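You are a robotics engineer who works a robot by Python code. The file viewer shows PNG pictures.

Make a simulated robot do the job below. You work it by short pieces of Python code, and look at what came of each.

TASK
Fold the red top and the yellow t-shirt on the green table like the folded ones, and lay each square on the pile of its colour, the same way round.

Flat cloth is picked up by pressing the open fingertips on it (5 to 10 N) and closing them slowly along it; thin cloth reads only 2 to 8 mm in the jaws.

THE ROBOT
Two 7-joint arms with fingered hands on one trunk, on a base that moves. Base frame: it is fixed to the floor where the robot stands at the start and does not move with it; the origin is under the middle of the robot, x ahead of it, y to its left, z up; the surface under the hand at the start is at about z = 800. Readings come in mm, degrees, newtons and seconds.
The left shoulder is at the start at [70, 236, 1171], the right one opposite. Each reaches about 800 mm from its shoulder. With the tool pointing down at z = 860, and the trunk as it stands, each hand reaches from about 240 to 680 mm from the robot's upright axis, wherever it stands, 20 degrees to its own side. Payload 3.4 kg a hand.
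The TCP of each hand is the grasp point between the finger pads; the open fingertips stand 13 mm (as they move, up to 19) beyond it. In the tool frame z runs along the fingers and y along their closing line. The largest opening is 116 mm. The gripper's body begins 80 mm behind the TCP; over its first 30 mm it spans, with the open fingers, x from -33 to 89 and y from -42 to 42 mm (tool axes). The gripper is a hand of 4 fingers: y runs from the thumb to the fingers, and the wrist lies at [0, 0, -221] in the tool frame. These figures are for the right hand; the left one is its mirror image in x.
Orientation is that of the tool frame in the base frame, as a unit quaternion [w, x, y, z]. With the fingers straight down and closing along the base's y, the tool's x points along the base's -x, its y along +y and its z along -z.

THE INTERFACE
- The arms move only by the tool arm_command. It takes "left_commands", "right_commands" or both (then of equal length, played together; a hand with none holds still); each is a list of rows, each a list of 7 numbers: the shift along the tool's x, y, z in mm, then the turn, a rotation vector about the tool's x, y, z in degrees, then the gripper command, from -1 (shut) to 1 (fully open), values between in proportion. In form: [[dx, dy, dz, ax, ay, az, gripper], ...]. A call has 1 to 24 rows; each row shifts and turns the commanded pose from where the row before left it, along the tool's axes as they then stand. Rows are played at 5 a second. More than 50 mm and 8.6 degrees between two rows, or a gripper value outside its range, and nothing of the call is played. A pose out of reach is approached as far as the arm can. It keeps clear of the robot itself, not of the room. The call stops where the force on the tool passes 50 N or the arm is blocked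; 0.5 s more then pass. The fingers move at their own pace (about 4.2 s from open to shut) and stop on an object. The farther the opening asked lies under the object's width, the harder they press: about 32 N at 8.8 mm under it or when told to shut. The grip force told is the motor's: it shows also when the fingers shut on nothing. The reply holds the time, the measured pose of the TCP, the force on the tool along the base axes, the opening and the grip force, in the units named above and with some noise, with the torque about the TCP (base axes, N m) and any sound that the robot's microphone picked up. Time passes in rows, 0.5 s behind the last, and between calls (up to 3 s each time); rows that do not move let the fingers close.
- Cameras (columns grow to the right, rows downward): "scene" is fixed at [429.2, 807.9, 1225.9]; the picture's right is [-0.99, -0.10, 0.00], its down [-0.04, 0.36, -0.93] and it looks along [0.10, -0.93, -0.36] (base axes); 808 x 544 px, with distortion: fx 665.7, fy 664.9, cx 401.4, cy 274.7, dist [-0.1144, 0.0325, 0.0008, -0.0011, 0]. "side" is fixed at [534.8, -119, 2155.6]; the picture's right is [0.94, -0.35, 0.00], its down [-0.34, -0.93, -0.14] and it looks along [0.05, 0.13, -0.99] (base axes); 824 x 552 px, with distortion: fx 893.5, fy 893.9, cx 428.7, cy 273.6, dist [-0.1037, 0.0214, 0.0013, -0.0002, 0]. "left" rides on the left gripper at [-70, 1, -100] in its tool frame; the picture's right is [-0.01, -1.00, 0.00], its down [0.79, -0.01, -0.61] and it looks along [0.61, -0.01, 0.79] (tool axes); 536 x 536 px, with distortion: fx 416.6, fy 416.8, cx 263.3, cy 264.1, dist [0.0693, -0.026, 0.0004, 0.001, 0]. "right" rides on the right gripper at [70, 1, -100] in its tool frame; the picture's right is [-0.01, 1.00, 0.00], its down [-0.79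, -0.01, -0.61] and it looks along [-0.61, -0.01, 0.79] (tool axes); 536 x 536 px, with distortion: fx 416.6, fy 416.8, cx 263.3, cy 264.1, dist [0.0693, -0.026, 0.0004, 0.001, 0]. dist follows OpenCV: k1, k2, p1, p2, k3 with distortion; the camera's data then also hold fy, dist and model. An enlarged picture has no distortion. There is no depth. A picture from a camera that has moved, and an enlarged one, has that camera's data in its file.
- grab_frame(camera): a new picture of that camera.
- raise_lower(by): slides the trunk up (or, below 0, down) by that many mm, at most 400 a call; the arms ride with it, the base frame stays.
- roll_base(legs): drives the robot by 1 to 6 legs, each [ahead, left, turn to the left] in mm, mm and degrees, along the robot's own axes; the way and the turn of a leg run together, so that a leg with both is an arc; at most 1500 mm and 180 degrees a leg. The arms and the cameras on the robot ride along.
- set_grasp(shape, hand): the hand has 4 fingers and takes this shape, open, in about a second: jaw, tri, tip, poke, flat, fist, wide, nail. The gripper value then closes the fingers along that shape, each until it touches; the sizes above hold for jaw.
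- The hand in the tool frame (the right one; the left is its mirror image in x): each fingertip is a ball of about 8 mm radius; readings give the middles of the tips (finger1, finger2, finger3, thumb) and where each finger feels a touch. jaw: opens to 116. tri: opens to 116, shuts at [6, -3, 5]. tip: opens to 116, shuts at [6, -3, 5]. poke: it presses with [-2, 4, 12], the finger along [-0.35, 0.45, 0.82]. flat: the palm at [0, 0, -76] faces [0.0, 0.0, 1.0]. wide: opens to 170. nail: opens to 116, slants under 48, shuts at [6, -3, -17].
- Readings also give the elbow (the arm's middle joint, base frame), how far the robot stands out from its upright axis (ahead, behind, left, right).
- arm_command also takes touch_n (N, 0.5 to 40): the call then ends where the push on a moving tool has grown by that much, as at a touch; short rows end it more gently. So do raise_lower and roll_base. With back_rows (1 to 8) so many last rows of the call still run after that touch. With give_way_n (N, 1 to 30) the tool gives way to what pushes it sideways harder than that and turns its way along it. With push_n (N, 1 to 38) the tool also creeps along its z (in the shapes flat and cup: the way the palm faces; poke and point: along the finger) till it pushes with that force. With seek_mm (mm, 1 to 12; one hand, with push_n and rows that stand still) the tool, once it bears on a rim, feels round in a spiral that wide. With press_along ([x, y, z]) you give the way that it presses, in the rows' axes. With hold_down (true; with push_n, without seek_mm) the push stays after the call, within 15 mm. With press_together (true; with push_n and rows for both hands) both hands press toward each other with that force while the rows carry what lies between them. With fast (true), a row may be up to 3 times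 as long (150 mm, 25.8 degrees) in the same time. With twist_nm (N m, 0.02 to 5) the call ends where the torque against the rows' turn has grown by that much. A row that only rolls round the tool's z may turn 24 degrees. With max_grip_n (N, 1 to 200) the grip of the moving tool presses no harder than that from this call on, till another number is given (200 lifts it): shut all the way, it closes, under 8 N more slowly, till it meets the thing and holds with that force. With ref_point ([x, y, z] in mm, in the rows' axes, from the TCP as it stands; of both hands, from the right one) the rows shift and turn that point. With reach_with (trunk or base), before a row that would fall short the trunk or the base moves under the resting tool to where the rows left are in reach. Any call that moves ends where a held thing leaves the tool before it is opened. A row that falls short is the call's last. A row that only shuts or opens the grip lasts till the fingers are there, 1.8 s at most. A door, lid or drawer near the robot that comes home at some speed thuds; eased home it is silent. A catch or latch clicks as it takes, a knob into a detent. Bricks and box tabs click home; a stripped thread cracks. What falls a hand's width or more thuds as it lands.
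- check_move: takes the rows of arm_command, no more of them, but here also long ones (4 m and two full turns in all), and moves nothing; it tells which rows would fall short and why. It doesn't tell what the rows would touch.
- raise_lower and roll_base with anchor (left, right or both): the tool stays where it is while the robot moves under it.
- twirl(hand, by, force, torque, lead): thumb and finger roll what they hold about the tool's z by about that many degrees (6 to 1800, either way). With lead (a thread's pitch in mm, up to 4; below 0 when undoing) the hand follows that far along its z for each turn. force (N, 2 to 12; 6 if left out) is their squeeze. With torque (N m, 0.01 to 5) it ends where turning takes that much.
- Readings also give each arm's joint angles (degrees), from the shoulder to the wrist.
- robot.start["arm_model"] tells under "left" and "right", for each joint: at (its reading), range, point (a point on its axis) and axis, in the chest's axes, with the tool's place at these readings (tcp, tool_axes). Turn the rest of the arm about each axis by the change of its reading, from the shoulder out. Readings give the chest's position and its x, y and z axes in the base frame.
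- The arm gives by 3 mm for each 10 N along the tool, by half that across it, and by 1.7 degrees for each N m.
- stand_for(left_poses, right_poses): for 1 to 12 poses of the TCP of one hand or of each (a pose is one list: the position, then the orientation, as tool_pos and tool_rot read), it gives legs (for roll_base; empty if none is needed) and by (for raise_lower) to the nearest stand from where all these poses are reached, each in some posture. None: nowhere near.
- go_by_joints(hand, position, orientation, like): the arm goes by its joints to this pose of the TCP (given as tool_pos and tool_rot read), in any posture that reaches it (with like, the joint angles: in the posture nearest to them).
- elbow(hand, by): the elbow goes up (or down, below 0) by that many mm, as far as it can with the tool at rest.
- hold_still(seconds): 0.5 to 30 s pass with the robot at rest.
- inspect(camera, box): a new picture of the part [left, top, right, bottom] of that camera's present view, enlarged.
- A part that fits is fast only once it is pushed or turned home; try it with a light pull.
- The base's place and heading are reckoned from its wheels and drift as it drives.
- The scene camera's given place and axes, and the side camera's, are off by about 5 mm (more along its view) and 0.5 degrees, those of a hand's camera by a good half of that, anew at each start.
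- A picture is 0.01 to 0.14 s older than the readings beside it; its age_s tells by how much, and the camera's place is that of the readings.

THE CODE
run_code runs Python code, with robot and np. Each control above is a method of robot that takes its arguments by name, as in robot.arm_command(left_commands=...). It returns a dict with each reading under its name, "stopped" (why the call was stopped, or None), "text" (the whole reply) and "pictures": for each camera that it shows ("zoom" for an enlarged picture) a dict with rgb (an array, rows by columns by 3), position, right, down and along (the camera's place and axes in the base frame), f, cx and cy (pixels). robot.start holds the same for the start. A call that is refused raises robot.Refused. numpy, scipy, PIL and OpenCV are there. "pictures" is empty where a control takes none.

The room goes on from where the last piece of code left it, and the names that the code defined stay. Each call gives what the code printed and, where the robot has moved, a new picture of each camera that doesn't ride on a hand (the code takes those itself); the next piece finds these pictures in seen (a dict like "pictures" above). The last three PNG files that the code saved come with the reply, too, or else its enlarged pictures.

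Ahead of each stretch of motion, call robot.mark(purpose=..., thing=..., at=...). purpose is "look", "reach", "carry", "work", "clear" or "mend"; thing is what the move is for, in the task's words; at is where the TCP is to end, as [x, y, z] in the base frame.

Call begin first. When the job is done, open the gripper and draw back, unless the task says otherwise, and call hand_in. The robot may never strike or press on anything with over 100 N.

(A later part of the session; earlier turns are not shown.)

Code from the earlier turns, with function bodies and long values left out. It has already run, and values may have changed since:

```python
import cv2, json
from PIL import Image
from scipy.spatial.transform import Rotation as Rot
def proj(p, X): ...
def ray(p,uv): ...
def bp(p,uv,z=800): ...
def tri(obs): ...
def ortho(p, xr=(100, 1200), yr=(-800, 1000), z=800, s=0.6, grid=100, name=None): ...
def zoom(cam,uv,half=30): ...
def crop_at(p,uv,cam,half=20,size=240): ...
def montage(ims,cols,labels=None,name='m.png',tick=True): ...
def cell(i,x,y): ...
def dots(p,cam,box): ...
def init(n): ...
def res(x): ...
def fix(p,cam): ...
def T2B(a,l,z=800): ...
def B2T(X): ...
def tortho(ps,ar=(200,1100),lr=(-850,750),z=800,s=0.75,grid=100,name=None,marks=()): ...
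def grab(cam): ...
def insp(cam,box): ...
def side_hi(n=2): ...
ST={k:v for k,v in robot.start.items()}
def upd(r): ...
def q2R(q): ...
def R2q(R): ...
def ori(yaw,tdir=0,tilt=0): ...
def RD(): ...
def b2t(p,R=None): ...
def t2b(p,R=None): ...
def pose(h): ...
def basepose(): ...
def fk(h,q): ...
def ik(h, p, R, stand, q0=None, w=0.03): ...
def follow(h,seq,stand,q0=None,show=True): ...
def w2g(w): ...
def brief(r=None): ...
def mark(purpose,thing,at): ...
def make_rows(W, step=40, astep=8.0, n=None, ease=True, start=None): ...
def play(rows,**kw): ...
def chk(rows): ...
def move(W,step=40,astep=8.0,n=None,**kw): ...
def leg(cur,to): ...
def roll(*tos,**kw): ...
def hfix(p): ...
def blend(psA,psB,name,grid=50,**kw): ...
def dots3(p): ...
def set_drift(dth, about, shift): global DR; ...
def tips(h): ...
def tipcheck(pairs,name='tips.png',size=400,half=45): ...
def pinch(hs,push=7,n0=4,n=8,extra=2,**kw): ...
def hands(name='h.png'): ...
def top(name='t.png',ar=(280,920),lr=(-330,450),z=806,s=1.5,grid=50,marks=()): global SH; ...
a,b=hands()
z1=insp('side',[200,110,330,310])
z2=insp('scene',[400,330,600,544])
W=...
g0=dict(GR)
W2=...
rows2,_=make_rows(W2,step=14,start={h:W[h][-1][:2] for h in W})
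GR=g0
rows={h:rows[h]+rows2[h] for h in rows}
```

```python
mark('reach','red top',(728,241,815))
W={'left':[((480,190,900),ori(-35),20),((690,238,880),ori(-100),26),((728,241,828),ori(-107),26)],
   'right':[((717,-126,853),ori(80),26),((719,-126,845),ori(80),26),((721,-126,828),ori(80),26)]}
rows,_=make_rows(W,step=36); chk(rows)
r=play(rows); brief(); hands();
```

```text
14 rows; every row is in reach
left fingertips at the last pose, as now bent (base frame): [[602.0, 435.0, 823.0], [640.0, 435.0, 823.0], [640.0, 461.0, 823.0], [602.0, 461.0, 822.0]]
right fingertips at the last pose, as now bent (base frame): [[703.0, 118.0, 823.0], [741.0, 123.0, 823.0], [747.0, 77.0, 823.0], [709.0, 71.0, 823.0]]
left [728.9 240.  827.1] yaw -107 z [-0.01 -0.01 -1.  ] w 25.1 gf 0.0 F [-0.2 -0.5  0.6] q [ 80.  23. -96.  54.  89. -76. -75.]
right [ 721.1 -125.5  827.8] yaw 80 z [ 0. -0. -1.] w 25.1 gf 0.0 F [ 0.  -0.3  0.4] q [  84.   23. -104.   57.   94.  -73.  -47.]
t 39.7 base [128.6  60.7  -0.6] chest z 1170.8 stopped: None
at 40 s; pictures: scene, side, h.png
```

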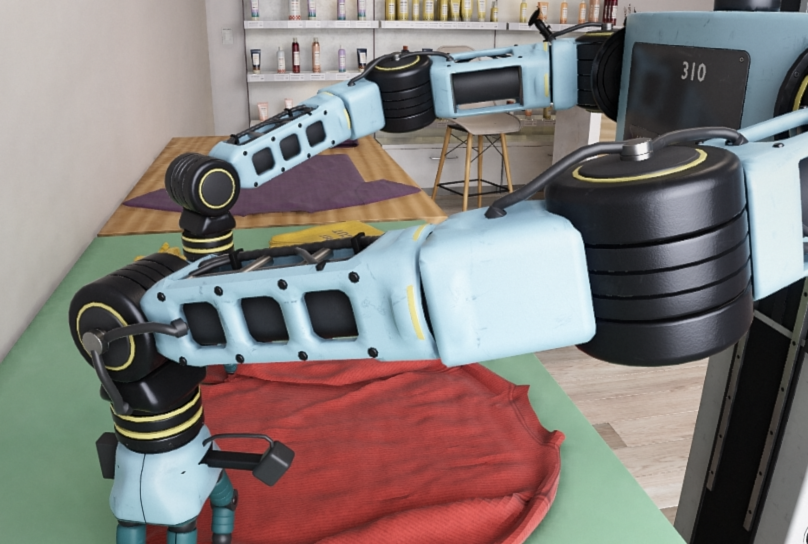

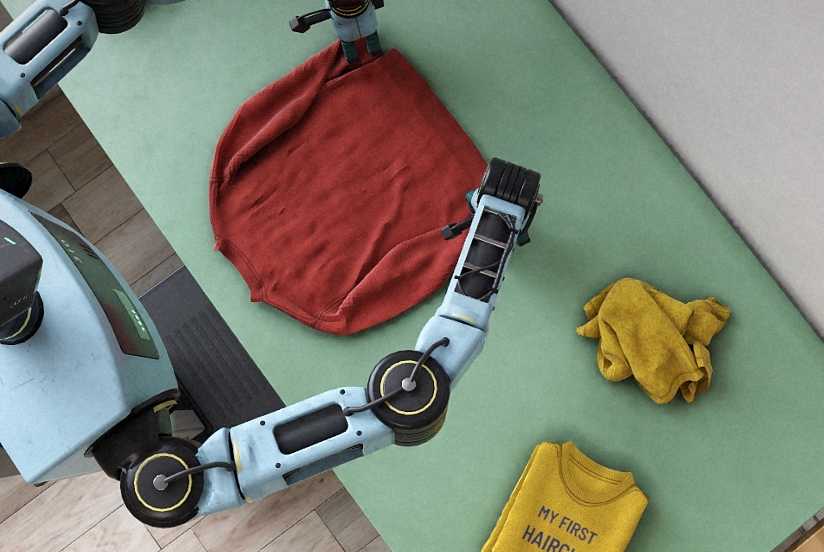

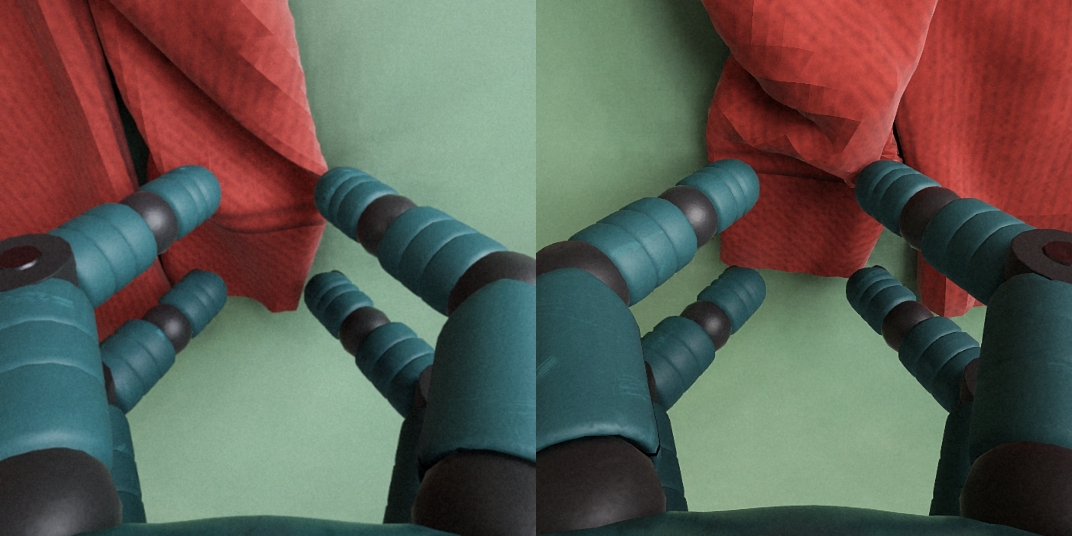

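```python
r=pinch(['left','right'],n0=4,n=6,extra=1); brief(); print(ST['left_fingertips'],ST['right_fingertips']); hands();
```

```text
left [728.8 239.1 812.3] yaw -107 z [-0.   -0.01 -1.  ] w 11.4 gf 31.8 F [-0.7 -0.7  7.5] q [ 78.  22. -96.  51.  88. -75. -76.]
right [ 720.8 -126.7  812.8] yaw 80 z [ 0. -0. -1.] w 8.8 gf 31.4 F [-0.6 -0.9  6.4] q [  82.   22. -104.   54.   94.  -72.  -48.]
t 44.1 base [128.6  60.7  -0.6] chest z 1170.8 stopped: None
[[-18.5, 7.3, 2.4], [18.5, 8.3, 2.2], [18.3, -7.8, 2.1], [-18.2, -8.5, 1.3]] [[19.3, 6.2, 2.0], [-19.4, 4.3, 2.3], [-19.5, -4.2, 0.8], [19.8, -8.2, 3.1]]
at 44 s; pictures: scene, side, h.png
```

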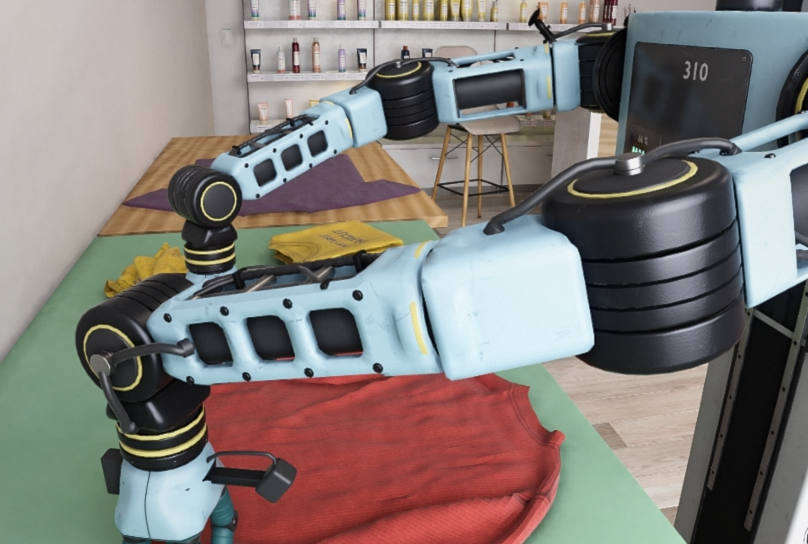

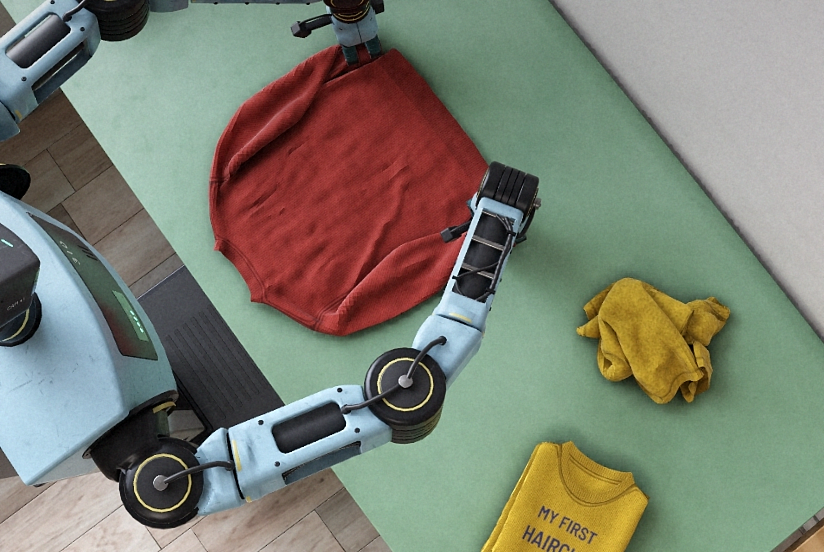

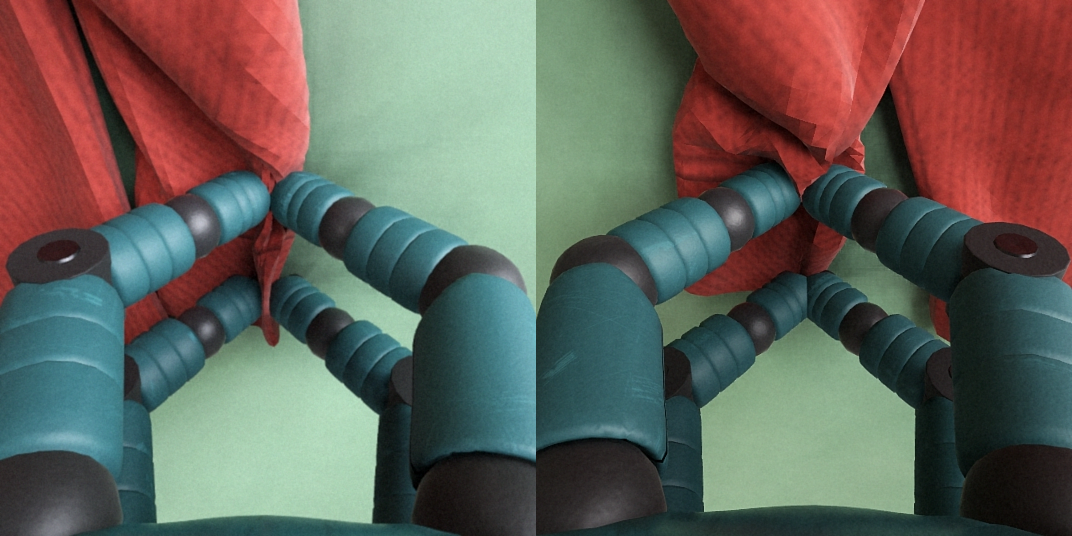

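```python
mark('work','red top',(718,112,828))
W={'left':[((724,232,865),ori(-107,-90,2)),((708,175,915),ori(-107,-90,10)),((712,120,875),ori(-107,-90,17)),((718,112,830),ori(-107,-90,18))],
   'right':[((716,-119,865),ori(84,90,2)),((700,-58,915),ori(93,90,10)),((704,0,875),ori(102,90,17)),((709,8,830),ori(104,90,18))]}
rows,_=make_rows(W,step=20); chk(rows)
r=play(rows); brief(); top(); hands();
```

```text
14 rows; every row is in reach
left fingertips at the last pose, as now bent (base frame): [[631.0, 315.0, 825.0], [668.0, 316.0, 829.0], [668.0, 331.0, 824.0], [632.0, 331.0, 821.0]]
right fingertips at the last pose, as now bent (base frame): [[652.0, 217.0, 826.0], [685.0, 236.0, 829.0], [690.0, 229.0, 827.0], [660.0, 205.0, 821.0]]
left [717.6 112.8 826.6] yaw -108 z [ 0.   -0.3  -0.95] w 11.2 gf 32.7 F [-1.2 -0.8  0.6] q [ 74.  17. -87.  54.  93. -69. -72.]
right [708.4   8.5 827.7] yaw 105 z [-0.    0.31 -0.95] w 8.8 gf 31.9 F [-1.  -0.9  1.1] q [ 78.  16. -95.  56. 100. -66. -69.]
t 47.5 base [128.6  60.7  -0.6] chest z 1171.5 stopped: None
at 48 s; pictures: scene, side, t.png, h.png
```

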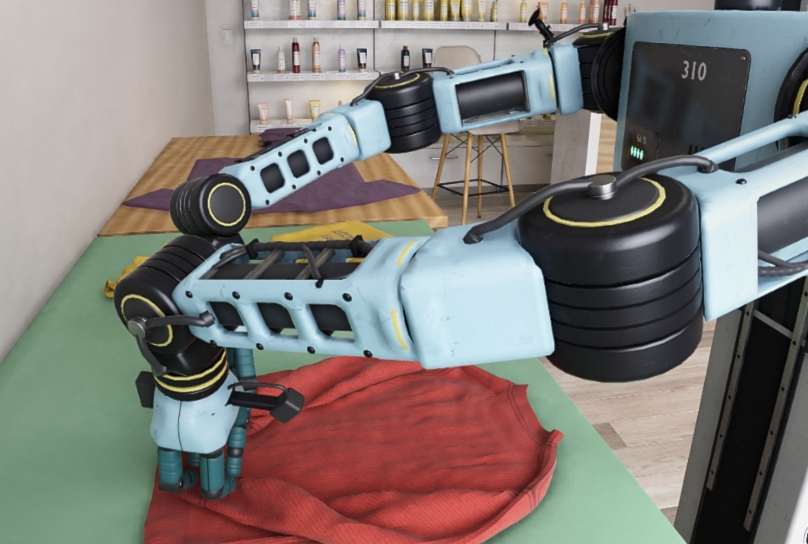

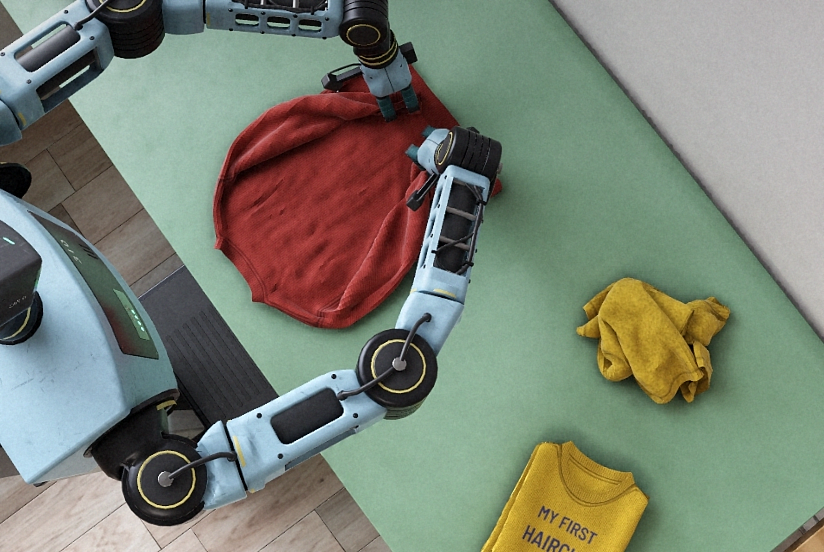

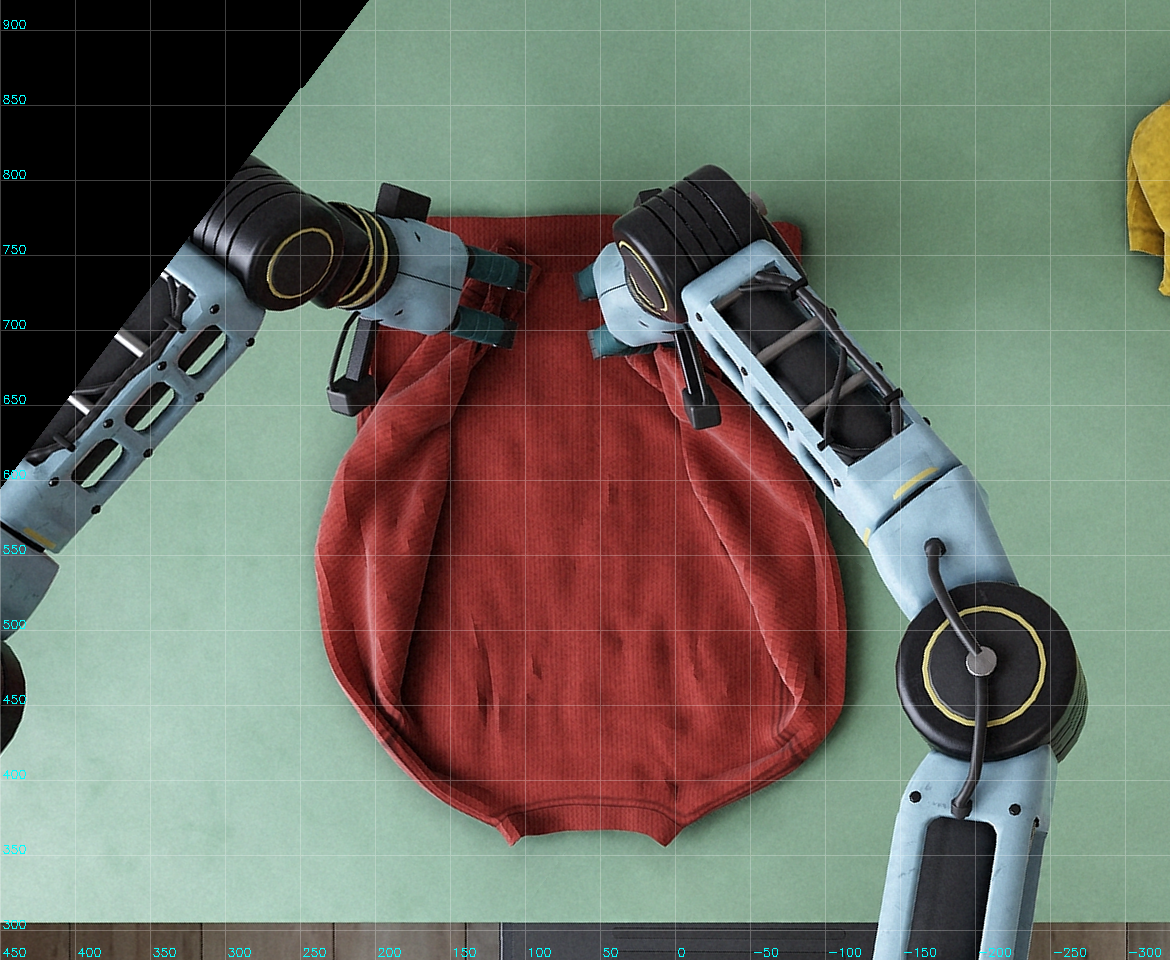

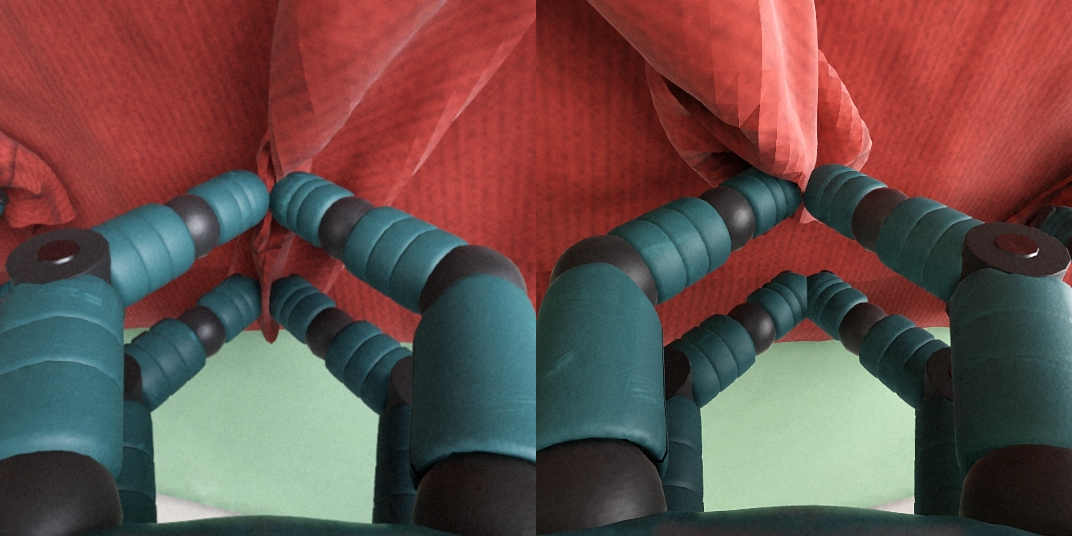

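```python
def segd(a,b,c,d):
    t=np.linspace(0,1,12)[:,None]; P=a+(b-a)*t; Q=c+(d-c)*t
    return np.linalg.norm(P[:,None]-Q[None],axis=2).min()
def caps(h,pts,p,R):
    sx=-1 if h=='left' else 1
    return [(pts[1],pts[3],55),(pts[3],pts[5],50),(pts[5],p+R.apply([0,0,-90]),48),(p+R.apply([0,0,-60]),p,42),(p+R.apply([0,0,-110]),p+R.apply([sx*80,0,-105]),20)]
def chestd(c,stand):
    Rs=Rot.from_rotvec([0,0,np.radians(stand[2])]); t=np.linspace(0,1,12)[:,None]
    P=Rs.inv().apply(c[0]+(c[1]-c[0])*t-[stand[0],stand[1],stand[3]])
    lo=np.array([-100,-150,-170]); hi=np.array([170,150,80])
    return np.linalg.norm(np.maximum(0,np.maximum(lo-P,P-hi)),axis=1).min()-c[2]
def evalstand(stand,Ls,Rs_,qL=None,qR=None,show=False):
    oL=follow('left',Ls,stand,qL,show); oR=follow('right',Rs_,stand,qR,show)
    err=max(max(o[1] for o in oL),max(o[1] for o in oR)); cl=1e9; cc=1e9
    for a,b,(pl,Rl),(pr,Rr) in zip(oL,oR,Ls,Rs_):
        CL=caps('left',a[3],np.array(pl,float),Rl); CR_=caps('right',b[3],np.array(pr,float),Rr)
        cl=min(cl,min(segd(x[0],x[1],y[0],y[1])-x[2]-y[2] for x in CL for y in CR_))
        cc=min(cc,min(chestd(c,stand) for c in CL[1:]+CR_[1:]))
    el=[o[0][3] for o in oL+oR]
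    return round(err,1),round(cl),round(cc),round(min(el)),round(max(el))
far={'L':[(745,195,815),(745,152,880),(745,105,835)],'R':[(745,-75,815),(745,-32,880),(745,15,835)]}
near={'L':[(500,220,815),(500,152,890),(500,80,840)],'R':[(500,-100,815),(500,-32,890),(500,40,840)]}
for hd,ls in [(-25,(100,180,260,340)),(-35,(160,240,320,400)),(-45,(220,300,380,460))]:
    for l in ls:
        st=(165,l,hd,1171)
        print(st,[evalstand(st,[(p,ori(-90)) for p in far[s]],[(p,ori(90)) for p in near[s]]) for s in 'LR'])
```

```text
(165, 100, -25, 1171) [(np.float64(40.3), 95, 20, 78, 92), (np.float64(0.0), 97, 83, 36, 106)]
(165, 180, -25, 1171) [(np.float64(0.0), 97, 53, 71, 101), (np.float64(26.9), 32, 99, 5, 110)]
(165, 260, -25, 1171) [(np.float64(0.0), 97, 87, 49, 106), (np.float64(66.9), 61, 91, 11, 110)]
(165, 340, -25, 1171) [(np.float64(14.8), 93, 103, 11, 109), (np.float64(111.4), 75, 90, 11, 107)]
(165, 160, -35, 1171) [(np.float64(34.9), 97, 24, 80, 97), (np.float64(0.0), 97, 101, 38, 99)]
(165, 240, -35, 1171) [(np.float64(0.0), 97, 68, 74, 95), (np.float64(28.3), 46, 109, 5, 99)]
(165, 320, -35, 1171) [(np.float64(0.0), 97, 106, 50, 98), (np.float64(70.5), 73, 103, 11, 96)]
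(165, 400, -35, 1171) [(np.float64(15.5), 97, 113, 11, 99), (np.float64(116.5), 85, 97, 11, 91)]
(165, 220, -45, 1171) [(np.float64(32.2), 97, 23, 80, 101), (np.float64(0.0), 97, 120, 36, 87)]
(165, 300, -45, 1171) [(np.float64(0.0), 97, 75, 75, 91), (np.float64(31.3), 58, 121, 5, 84)]
(165, 380, -45, 1171) [(np.float64(0.0), 97, 113, 50, 87), (np.float64(75.2), 82, 115, 11, 79)]
(165, 460, -45, 1171) [(np.float64(18.0), 97, 125, 11, 85), (np.float64(122.9), 93, 109, 11, 69)]
at 48 s; pictures: none, as the robot has not moved
```

```python
for hd,ls in [(-10,(-40,0,40,80,120)),(-20,(40,80,120,160,200)),(-30,(100,140,180,220))]:
    for l in ls:
        st=(175,l,hd,1171)
        print(st,[tuple(map(float,evalstand(st,[(p,ori(-90)) for p in far[s]],[(p,ori(90)) for p in near[s]]))) for s in 'LR'])
```

```text
(175, -40, -10, 1171) [(80.9, 86.0, 54.0, 75.0, 84.0), (0.0, 72.0, 50.0, 52.0, 111.0)]
(175, 0, -10, 1171) [(54.9, 80.0, 42.0, 75.0, 88.0), (0.0, 75.0, 57.0, 39.0, 115.0)]
(175, 40, -10, 1171) [(29.3, 77.0, 32.0, 73.0, 97.0), (3.4, 70.0, 64.0, 12.0, 119.0)]
(175, 80, -10, 1171) [(3.9, 66.0, 39.0, 67.0, 104.0), (19.4, 70.0, 71.0, 16.0, 122.0)]
(175, 120, -10, 1171) [(0.0, 69.0, 46.0, 60.0, 110.0), (37.5, 50.0, 78.0, 16.0, 125.0)]
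(175, 40, -20, 1171) [(60.1, 91.0, 25.0, 79.0, 93.0), (0.0, 97.0, 62.0, 52.0, 109.0)]
(175, 80, -20, 1171) [(35.2, 92.0, 16.0, 78.0, 95.0), (0.0, 97.0, 73.0, 35.0, 112.0)]
(175, 120, -20, 1171) [(10.7, 97.0, 30.0, 76.0, 101.0), (29.9, 17.0, 84.0, 5.0, 115.0)]
(175, 160, -20, 1171) [(0.0, 93.0, 43.0, 70.0, 106.0), (26.9, 68.0, 92.0, 11.0, 117.0)]
(175, 200, -20, 1171) [(0.0, 97.0, 57.0, 60.0, 110.0), (46.2, 50.0, 90.0, 11.0, 118.0)]
(175, 100, -30, 1171) [(52.0, 93.0, 5.0, 82.0, 100.0), (0.0, 97.0, 71.0, 55.0, 104.0)]
(175, 140, -30, 1171) [(28.7, 97.0, 17.0, 80.0, 96.0), (0.0, 97.0, 88.0, 37.0, 106.0)]
(175, 180, -30, 1171) [(5.6, 97.0, 36.0, 78.0, 98.0), (33.6, 33.0, 105.0, 5.0, 107.0)]
(175, 220, -30, 1171) [(0.0, 97.0, 56.0, 73.0, 101.0), (28.1, 44.0, 102.0, 5.0, 108.0)]
at 48 s; pictures: none, as the robot has not moved
```

```python
def chain(parts):
    # parts: list of (W,kwargs) -> one row list
    global GR
    g0=dict(GR); start=None; out=None
    for W,kw in parts:
        rows,seq=make_rows(W,start=start,**kw)
        start={h:seq[h][-1] for h in W}
        for h in W: GR[h]=rows[h][-1][6]
        out=rows if out is None else {h:out[h]+rows[h] for h in rows}
    GR=g0; return out
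def here(hs,w): return {h:[(*pose(h),w)] for h in hs}
def preroll(p,R,to):
    # pose now that will be (p,R) once the base stands at 'to'
    cur=basepose(); Rm=Rot.from_rotvec([0,0,np.radians(cur[2]-to[2])])
    return Rm.apply(np.array(p,float)-[to[0],to[1],0])+[cur[0],cur[1],0],Rm*R
S_R=(175,55,-20)
mark('clear','red top',(705,135,910))
pl,Rl=preroll((742,-60,905),ori(-90),S_R); pr,Rr=preroll((500,-110,905),ori(90),S_R)
rows=chain([(here(['left','right'],26),dict(n=5,ease=False)),
 ({'left':[((717,122,865),ori(-102,-90,14),28),(pl,Rl,28)],'right':[((700,-3,870),ori(105,90,14),28),(pr,Rr,34)]},dict(step=34))])
chk(rows); r=play(rows); brief()
```

```text
16 rows; every row is in reach
left fingertips at the last pose, as now bent (base frame): [[615.0, 328.0, 903.0], [646.0, 350.0, 903.0], [636.0, 362.0, 903.0], [607.0, 340.0, 903.0]]
right fingertips at the last pose, as now bent (base frame): [[443.0, 154.0, 903.0], [474.0, 175.0, 903.0], [480.0, 168.0, 904.0], [452.0, 141.0, 903.0]]
left [702.  139.8 905.3] yaw -71 z [ 0.  0. -1.] w 26.8 gf 0.1 F [ 0.5 -0.5 -0.6] q [ 88.  16. -95.  63.  90. -84. -23.]
right [489.3  13.7 905. ] yaw 109 z [-0.  0. -1.] w 32.1 gf 0.1 F [ 0.  -0.6  0.4] q [  95.   28. -103.  118.   89.  -78.  -20.]
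t 52.3 base [128.6  60.7  -0.6] chest z 1172.1 stopped: None
at 52 s; pictures: scene, side
```

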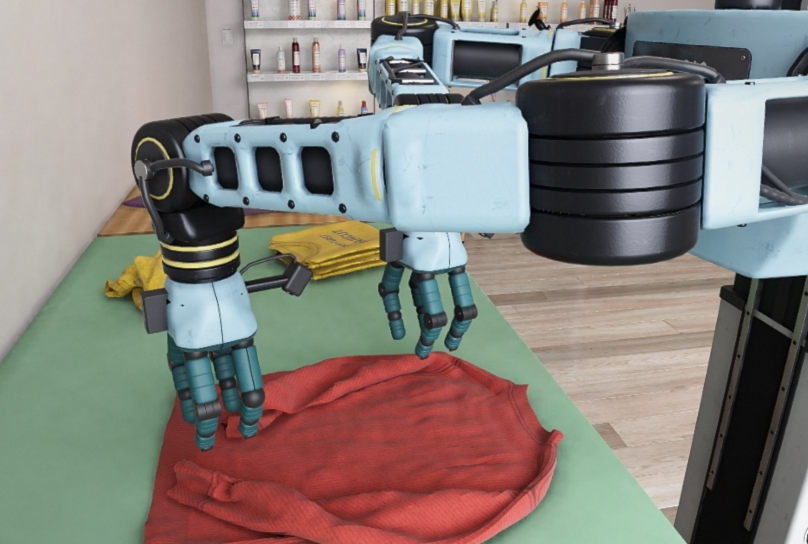

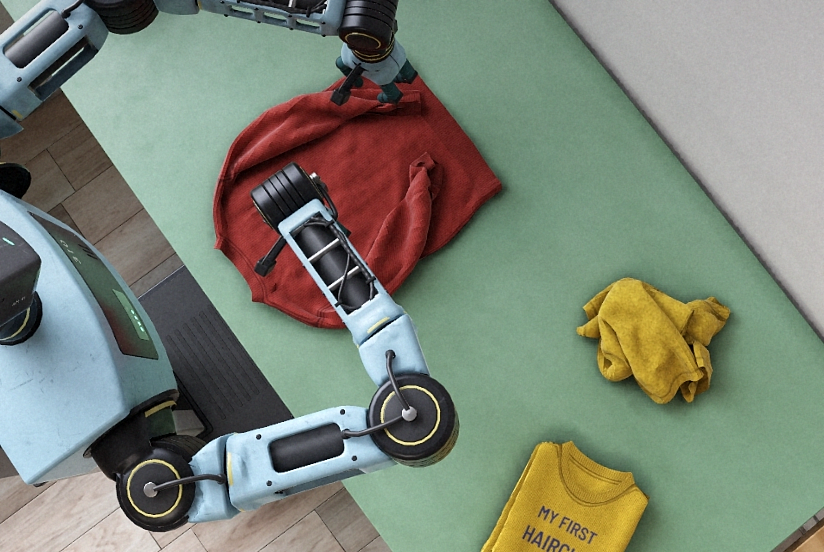

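```python
top('t0.png'); SHa=SH
mark('reach','red top',(742,-60,905))
r=roll(S_R); brief()
HL,HR=hands()
tipcheck([('left','scene'),('left','side'),('right','scene'),('right','side')])
```

```text
left [740.4 -60.8 905.6] yaw -90 z [ 0. -0. -1.] w 26.8 gf 0.0 F [-0.3 -1.  -0.1] q [ 88.  17. -95.  64.  90. -84. -23.]
right [ 497.4 -109.1  905.7] yaw 90 z [ 0.  0. -1.] w 32.1 gf 0.1 F [ 0.1 -0.6  0.3] q [  95.   28. -103.  118.   89.  -78.  -20.]
t 53.9 base [174.8  55.5 -20.2] chest z 1172.1 stopped: None
at 54 s; pictures: scene, side, t0.png, h.png, tips.png
```

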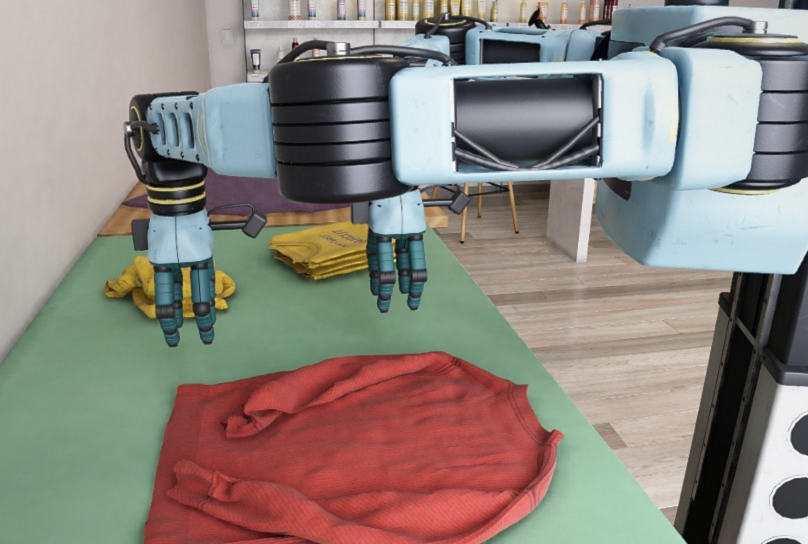

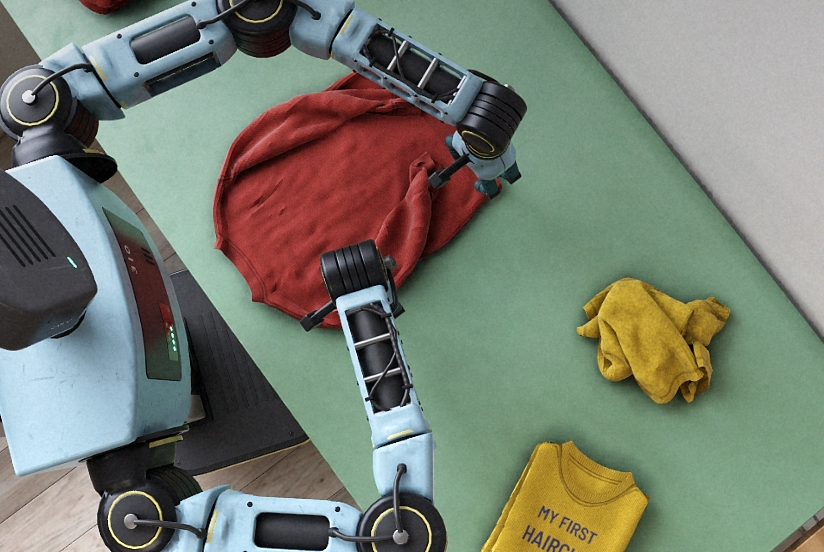

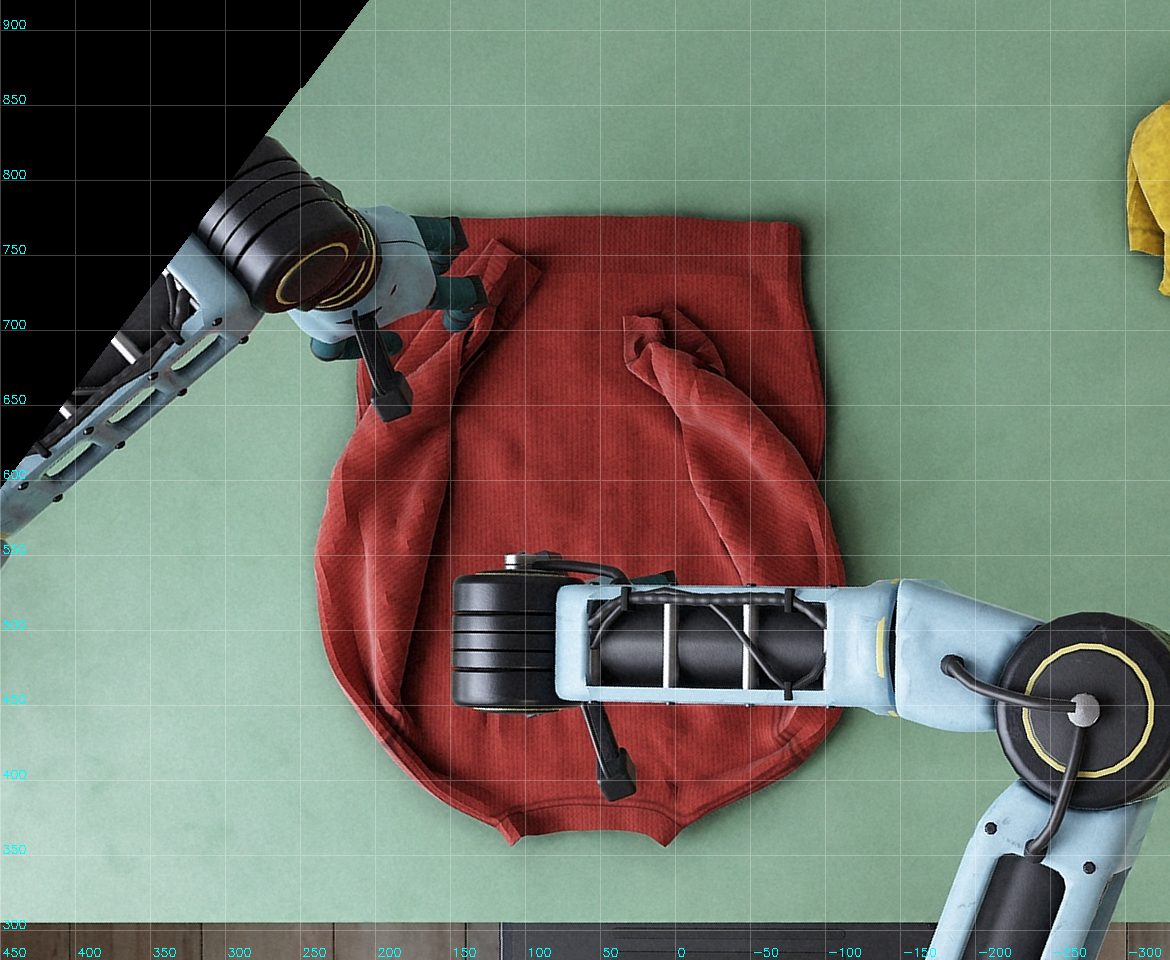

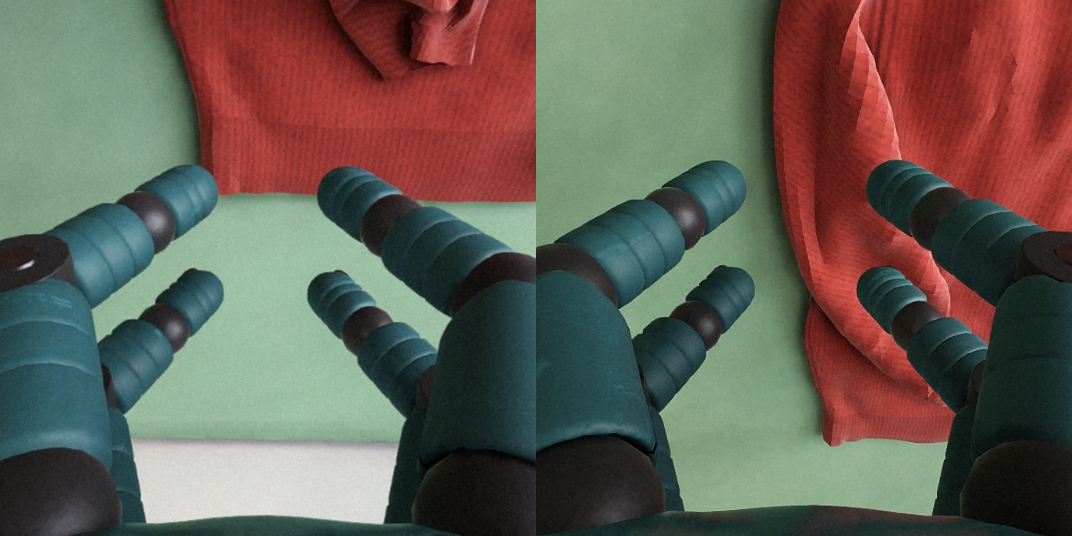

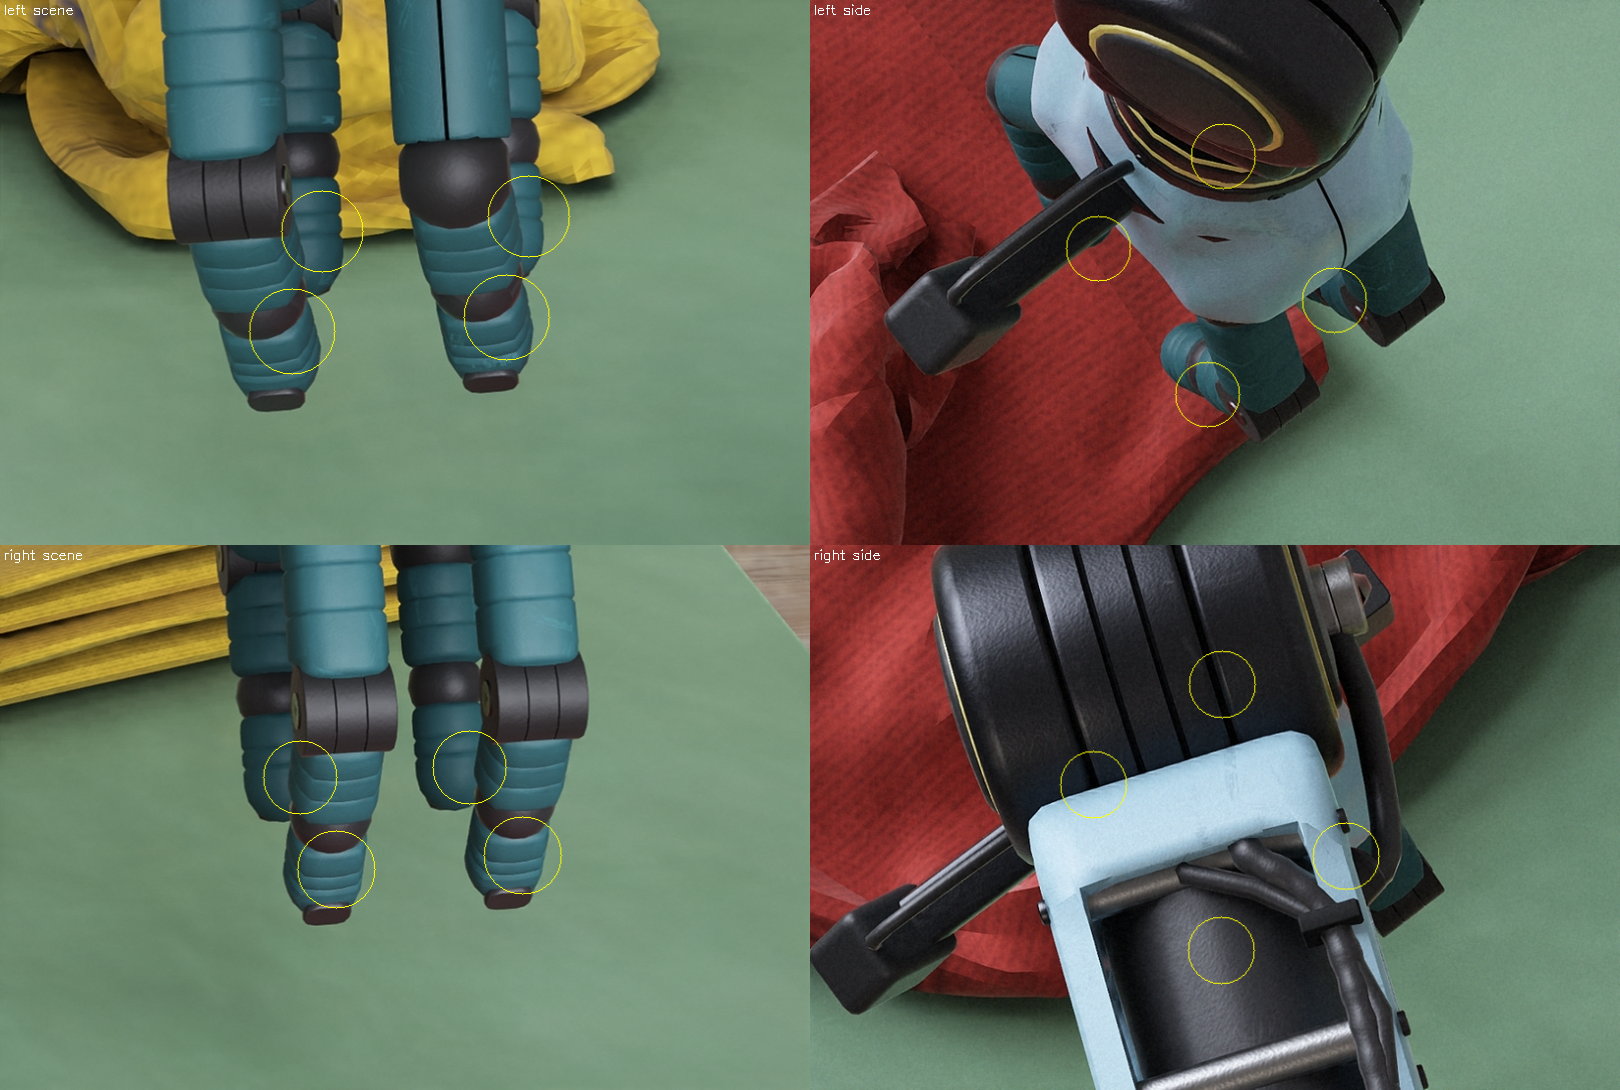

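```python
from scipy import ndimage as ndi
def masks(im):
    f=cv2.GaussianBlur(im,(0,0),1.0).astype(float); R_,G_,B_=f[...,0],f[...,1],f[...,2]; S=R_+G_+B_+1
    red=(R_>1.5*G_)&(R_>1.5*B_)&(R_>45); yel=(R_>1.55*B_)&(G_>1.35*B_)&(R_>G_*.95)&(R_>60)&~red
    grn=(G_>1.05*R_)&(G_>1.06*B_)&(G_>55)&(G_>B_+7)
    return red,yel,grn
def edgepts(ps,z,ar,lr,s=1.5):
    im=tortho(ps,ar=ar,lr=lr,z=z,s=s,grid=0); red,yel,grn=masks(im); cl=ndi.binary_opening(red|yel,iterations=2); grn=ndi.binary_opening(grn,iterations=3)
    e=cl&~ndi.binary_erosion(cl)&ndi.binary_dilation(grn,iterations=5)
    v,u=np.nonzero(e); return np.c_[ar[1]-(v+.5)/s,lr[1]-(u+.5)/s]
from scipy.spatial import cKDTree
def register(hps,sps,z=806,ar=(300,1000),lr=(-700,520),apply=True,rot_prior=1.0):
    Sp=edgepts(sps,z,ar,lr); Hp=np.vstack([edgepts([h],z,ar,lr) for h in hps]); tr=cKDTree(Sp); b=basepose()[:2]
    def tf(x):
        c,s_=np.cos(np.radians(x[2])),np.sin(np.radians(x[2])); return (Hp-b)@np.array([[c,s_],[-s_,c]])+b+x[:2]
    def cost(x):
        d=tr.query(tf(x))[0]; return np.mean(np.log1p((np.minimum(d,25)/2)**2))+0.003*((x[0]/4)**2+(x[1]/4)**2+(x[2]/rot_prior)**2)
    from scipy.optimize import minimize
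    best=min((minimize(cost,x0,method='Nelder-Mead',options=dict(initial_simplex=np.array(x0)+np.r_[np.zeros((1,3)),np.diag([3,3,.4])])) for x0 in ([0,0,0],[0,0,1],[0,0,-1],[6,0,0],[-6,0,0],[0,8,0],[0,-8,0])),key=lambda o:o.fun)
    x=best.x; d=tr.query(tf(x))[0]; print('reg',np.round(x,2),'n',len(Hp),'median',np.round(np.median(d),1),'was',np.round(np.median(tr.query(Hp)[0]),1))
    if apply: set_drift(x[2],b,x[:2])
    return x
register([HL,HR],SHa); brief()
HL,HR=hands()
blend(SHa,[HR,HL],'b1.png',ar=(380,820),lr=(-200,150),z=806,s=2,grid=50)
tipcheck([('left','scene'),('left','side')])
```

```text
reg [-5.06  1.2   1.03] n 648 median 18.2 was 19.7
left [737.3 -49.5 905.6] yaw -89 z [ 0. -0. -1.] w 26.8 gf 0.0 F [-0.3 -1.  -0.1] q [ 88.  17. -95.  64.  90. -84. -23.]
right [ 495.2 -102.1  905.7] yaw 91 z [ 0.  0. -1.] w 32.1 gf 0.1 F [ 0.1 -0.6  0.3] q [  95.   28. -103.  118.   89.  -78.  -20.]
t 53.9 base [169.7  56.7 -19.2] chest z 1172.1 stopped: None
at 54 s; pictures: h.png, b1.png, tips.png
```

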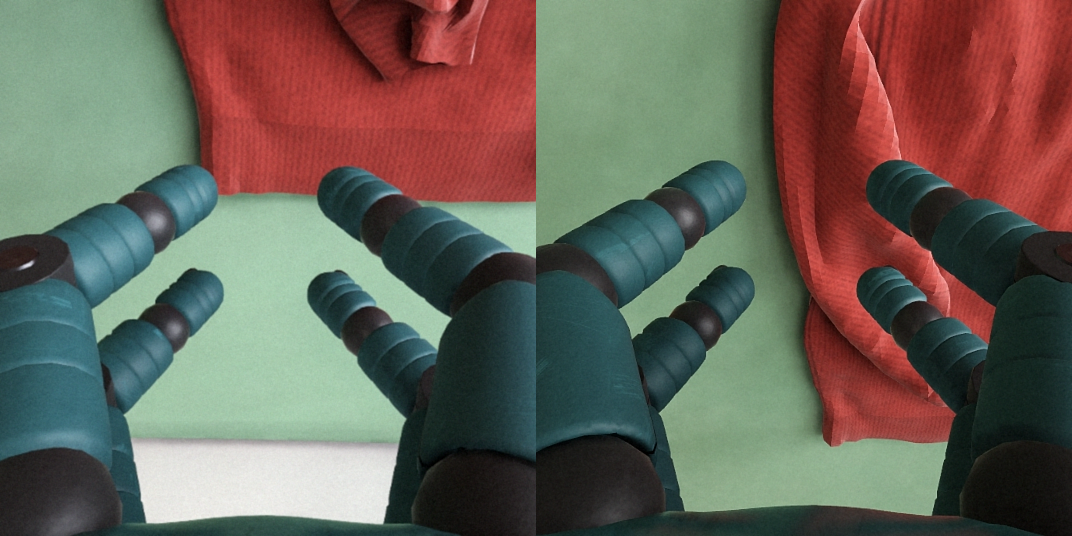

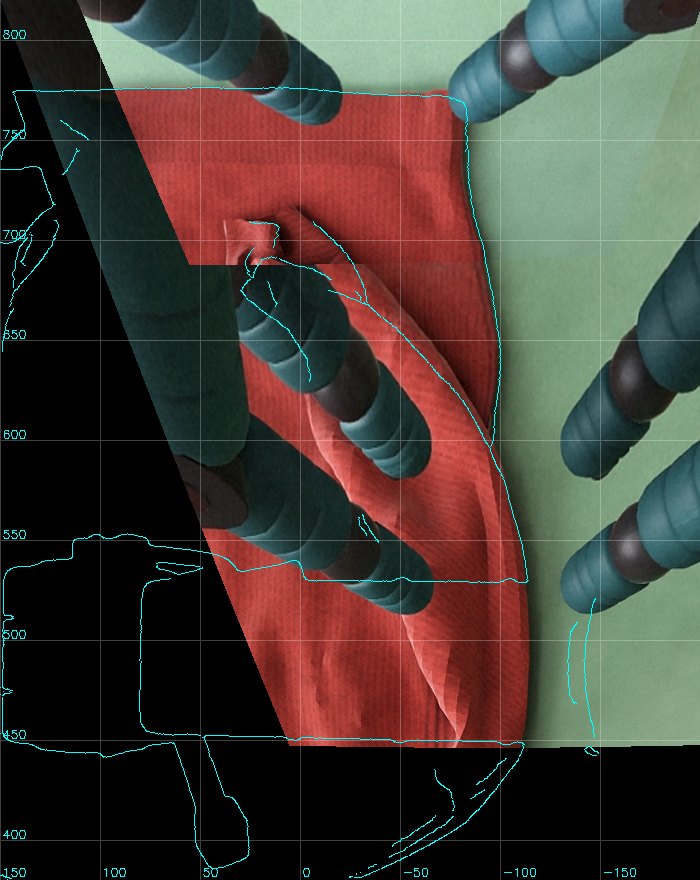

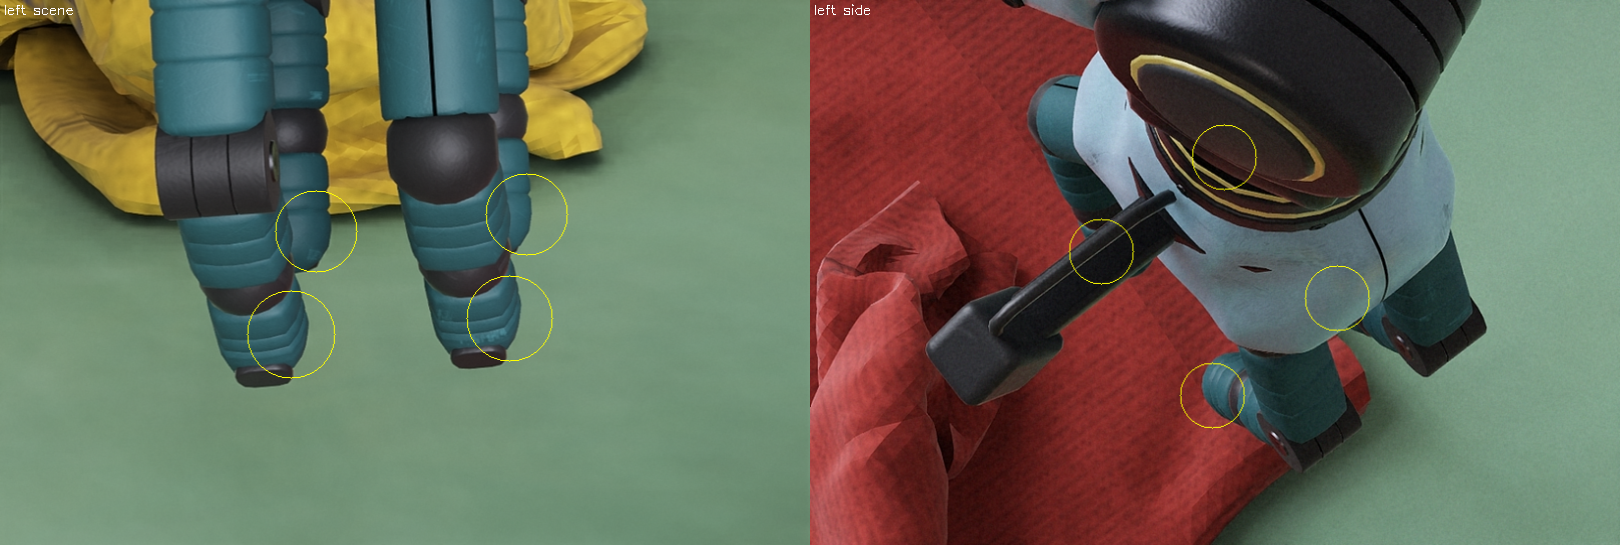

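```python
set_drift(0,(0,0),(5,-2))
mark('reach','red top',(742,-70,813))
W={'left':[((742,-68,850),ori(-90),22),((742,-70,822),ori(-90),22)],'right':[((520,-97,860),ori(90),34),((522,-96,828),ori(90),34)]}
r=move(W,step=20); brief(); hands('h0.png')
r=pinch(['left','right'],n0=5,n=7,extra=1); brief(); print(ST['left_fingertips'],ST['right_fingertips']); hands(); top()
```

```text
left [742.5 -70.6 821.9] yaw -90 z [ 0.  0. -1.] w 21.1 gf 0.1 F [ 0.3 -0.5  0.1] q [ 79.   9. -96.  51.  86. -77. -28.]
right [522.3 -97.  827.3] yaw 90 z [ 0.  0. -1.] w 32.1 gf 0.1 F [ 0.2 -0.5  0.8] q [  86.   22. -108.  108.   80.  -72.  -22.]
t 56.2 base [174.8  54.6 -19.2] chest z 1172.1 stopped: None
left [742.5 -70.1 812.8] yaw -90 z [ 0.  0. -1.] w 10.7 gf 32.6 F [-0.3  0.7  8. ] q [ 78.   8. -96.  49.  85. -76. -28.]
right [522.1 -96.  815.1] yaw 90 z [ 0.  0. -1.] w 12.4 gf 32.4 F [0.9 0.2 7. ] q [  85.   22. -109.  106.   79.  -71.  -22.]
t 61.3 base [174.8  54.6 -19.2] chest z 1172.2 stopped: None
[[-18.7, 7.1, 1.5], [18.6, 9.2, 1.4], [18.7, -7.3, 2.1], [-17.5, -8.9, 2.0]] [[18.7, 6.6, 1.8], [-18.9, 8.8, 1.9], [-18.9, -8.3, 3.6], [17.8, -9.5, 1.6]]
at 62 s; pictures: scene, side, h0.png, h.png, t.png
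```

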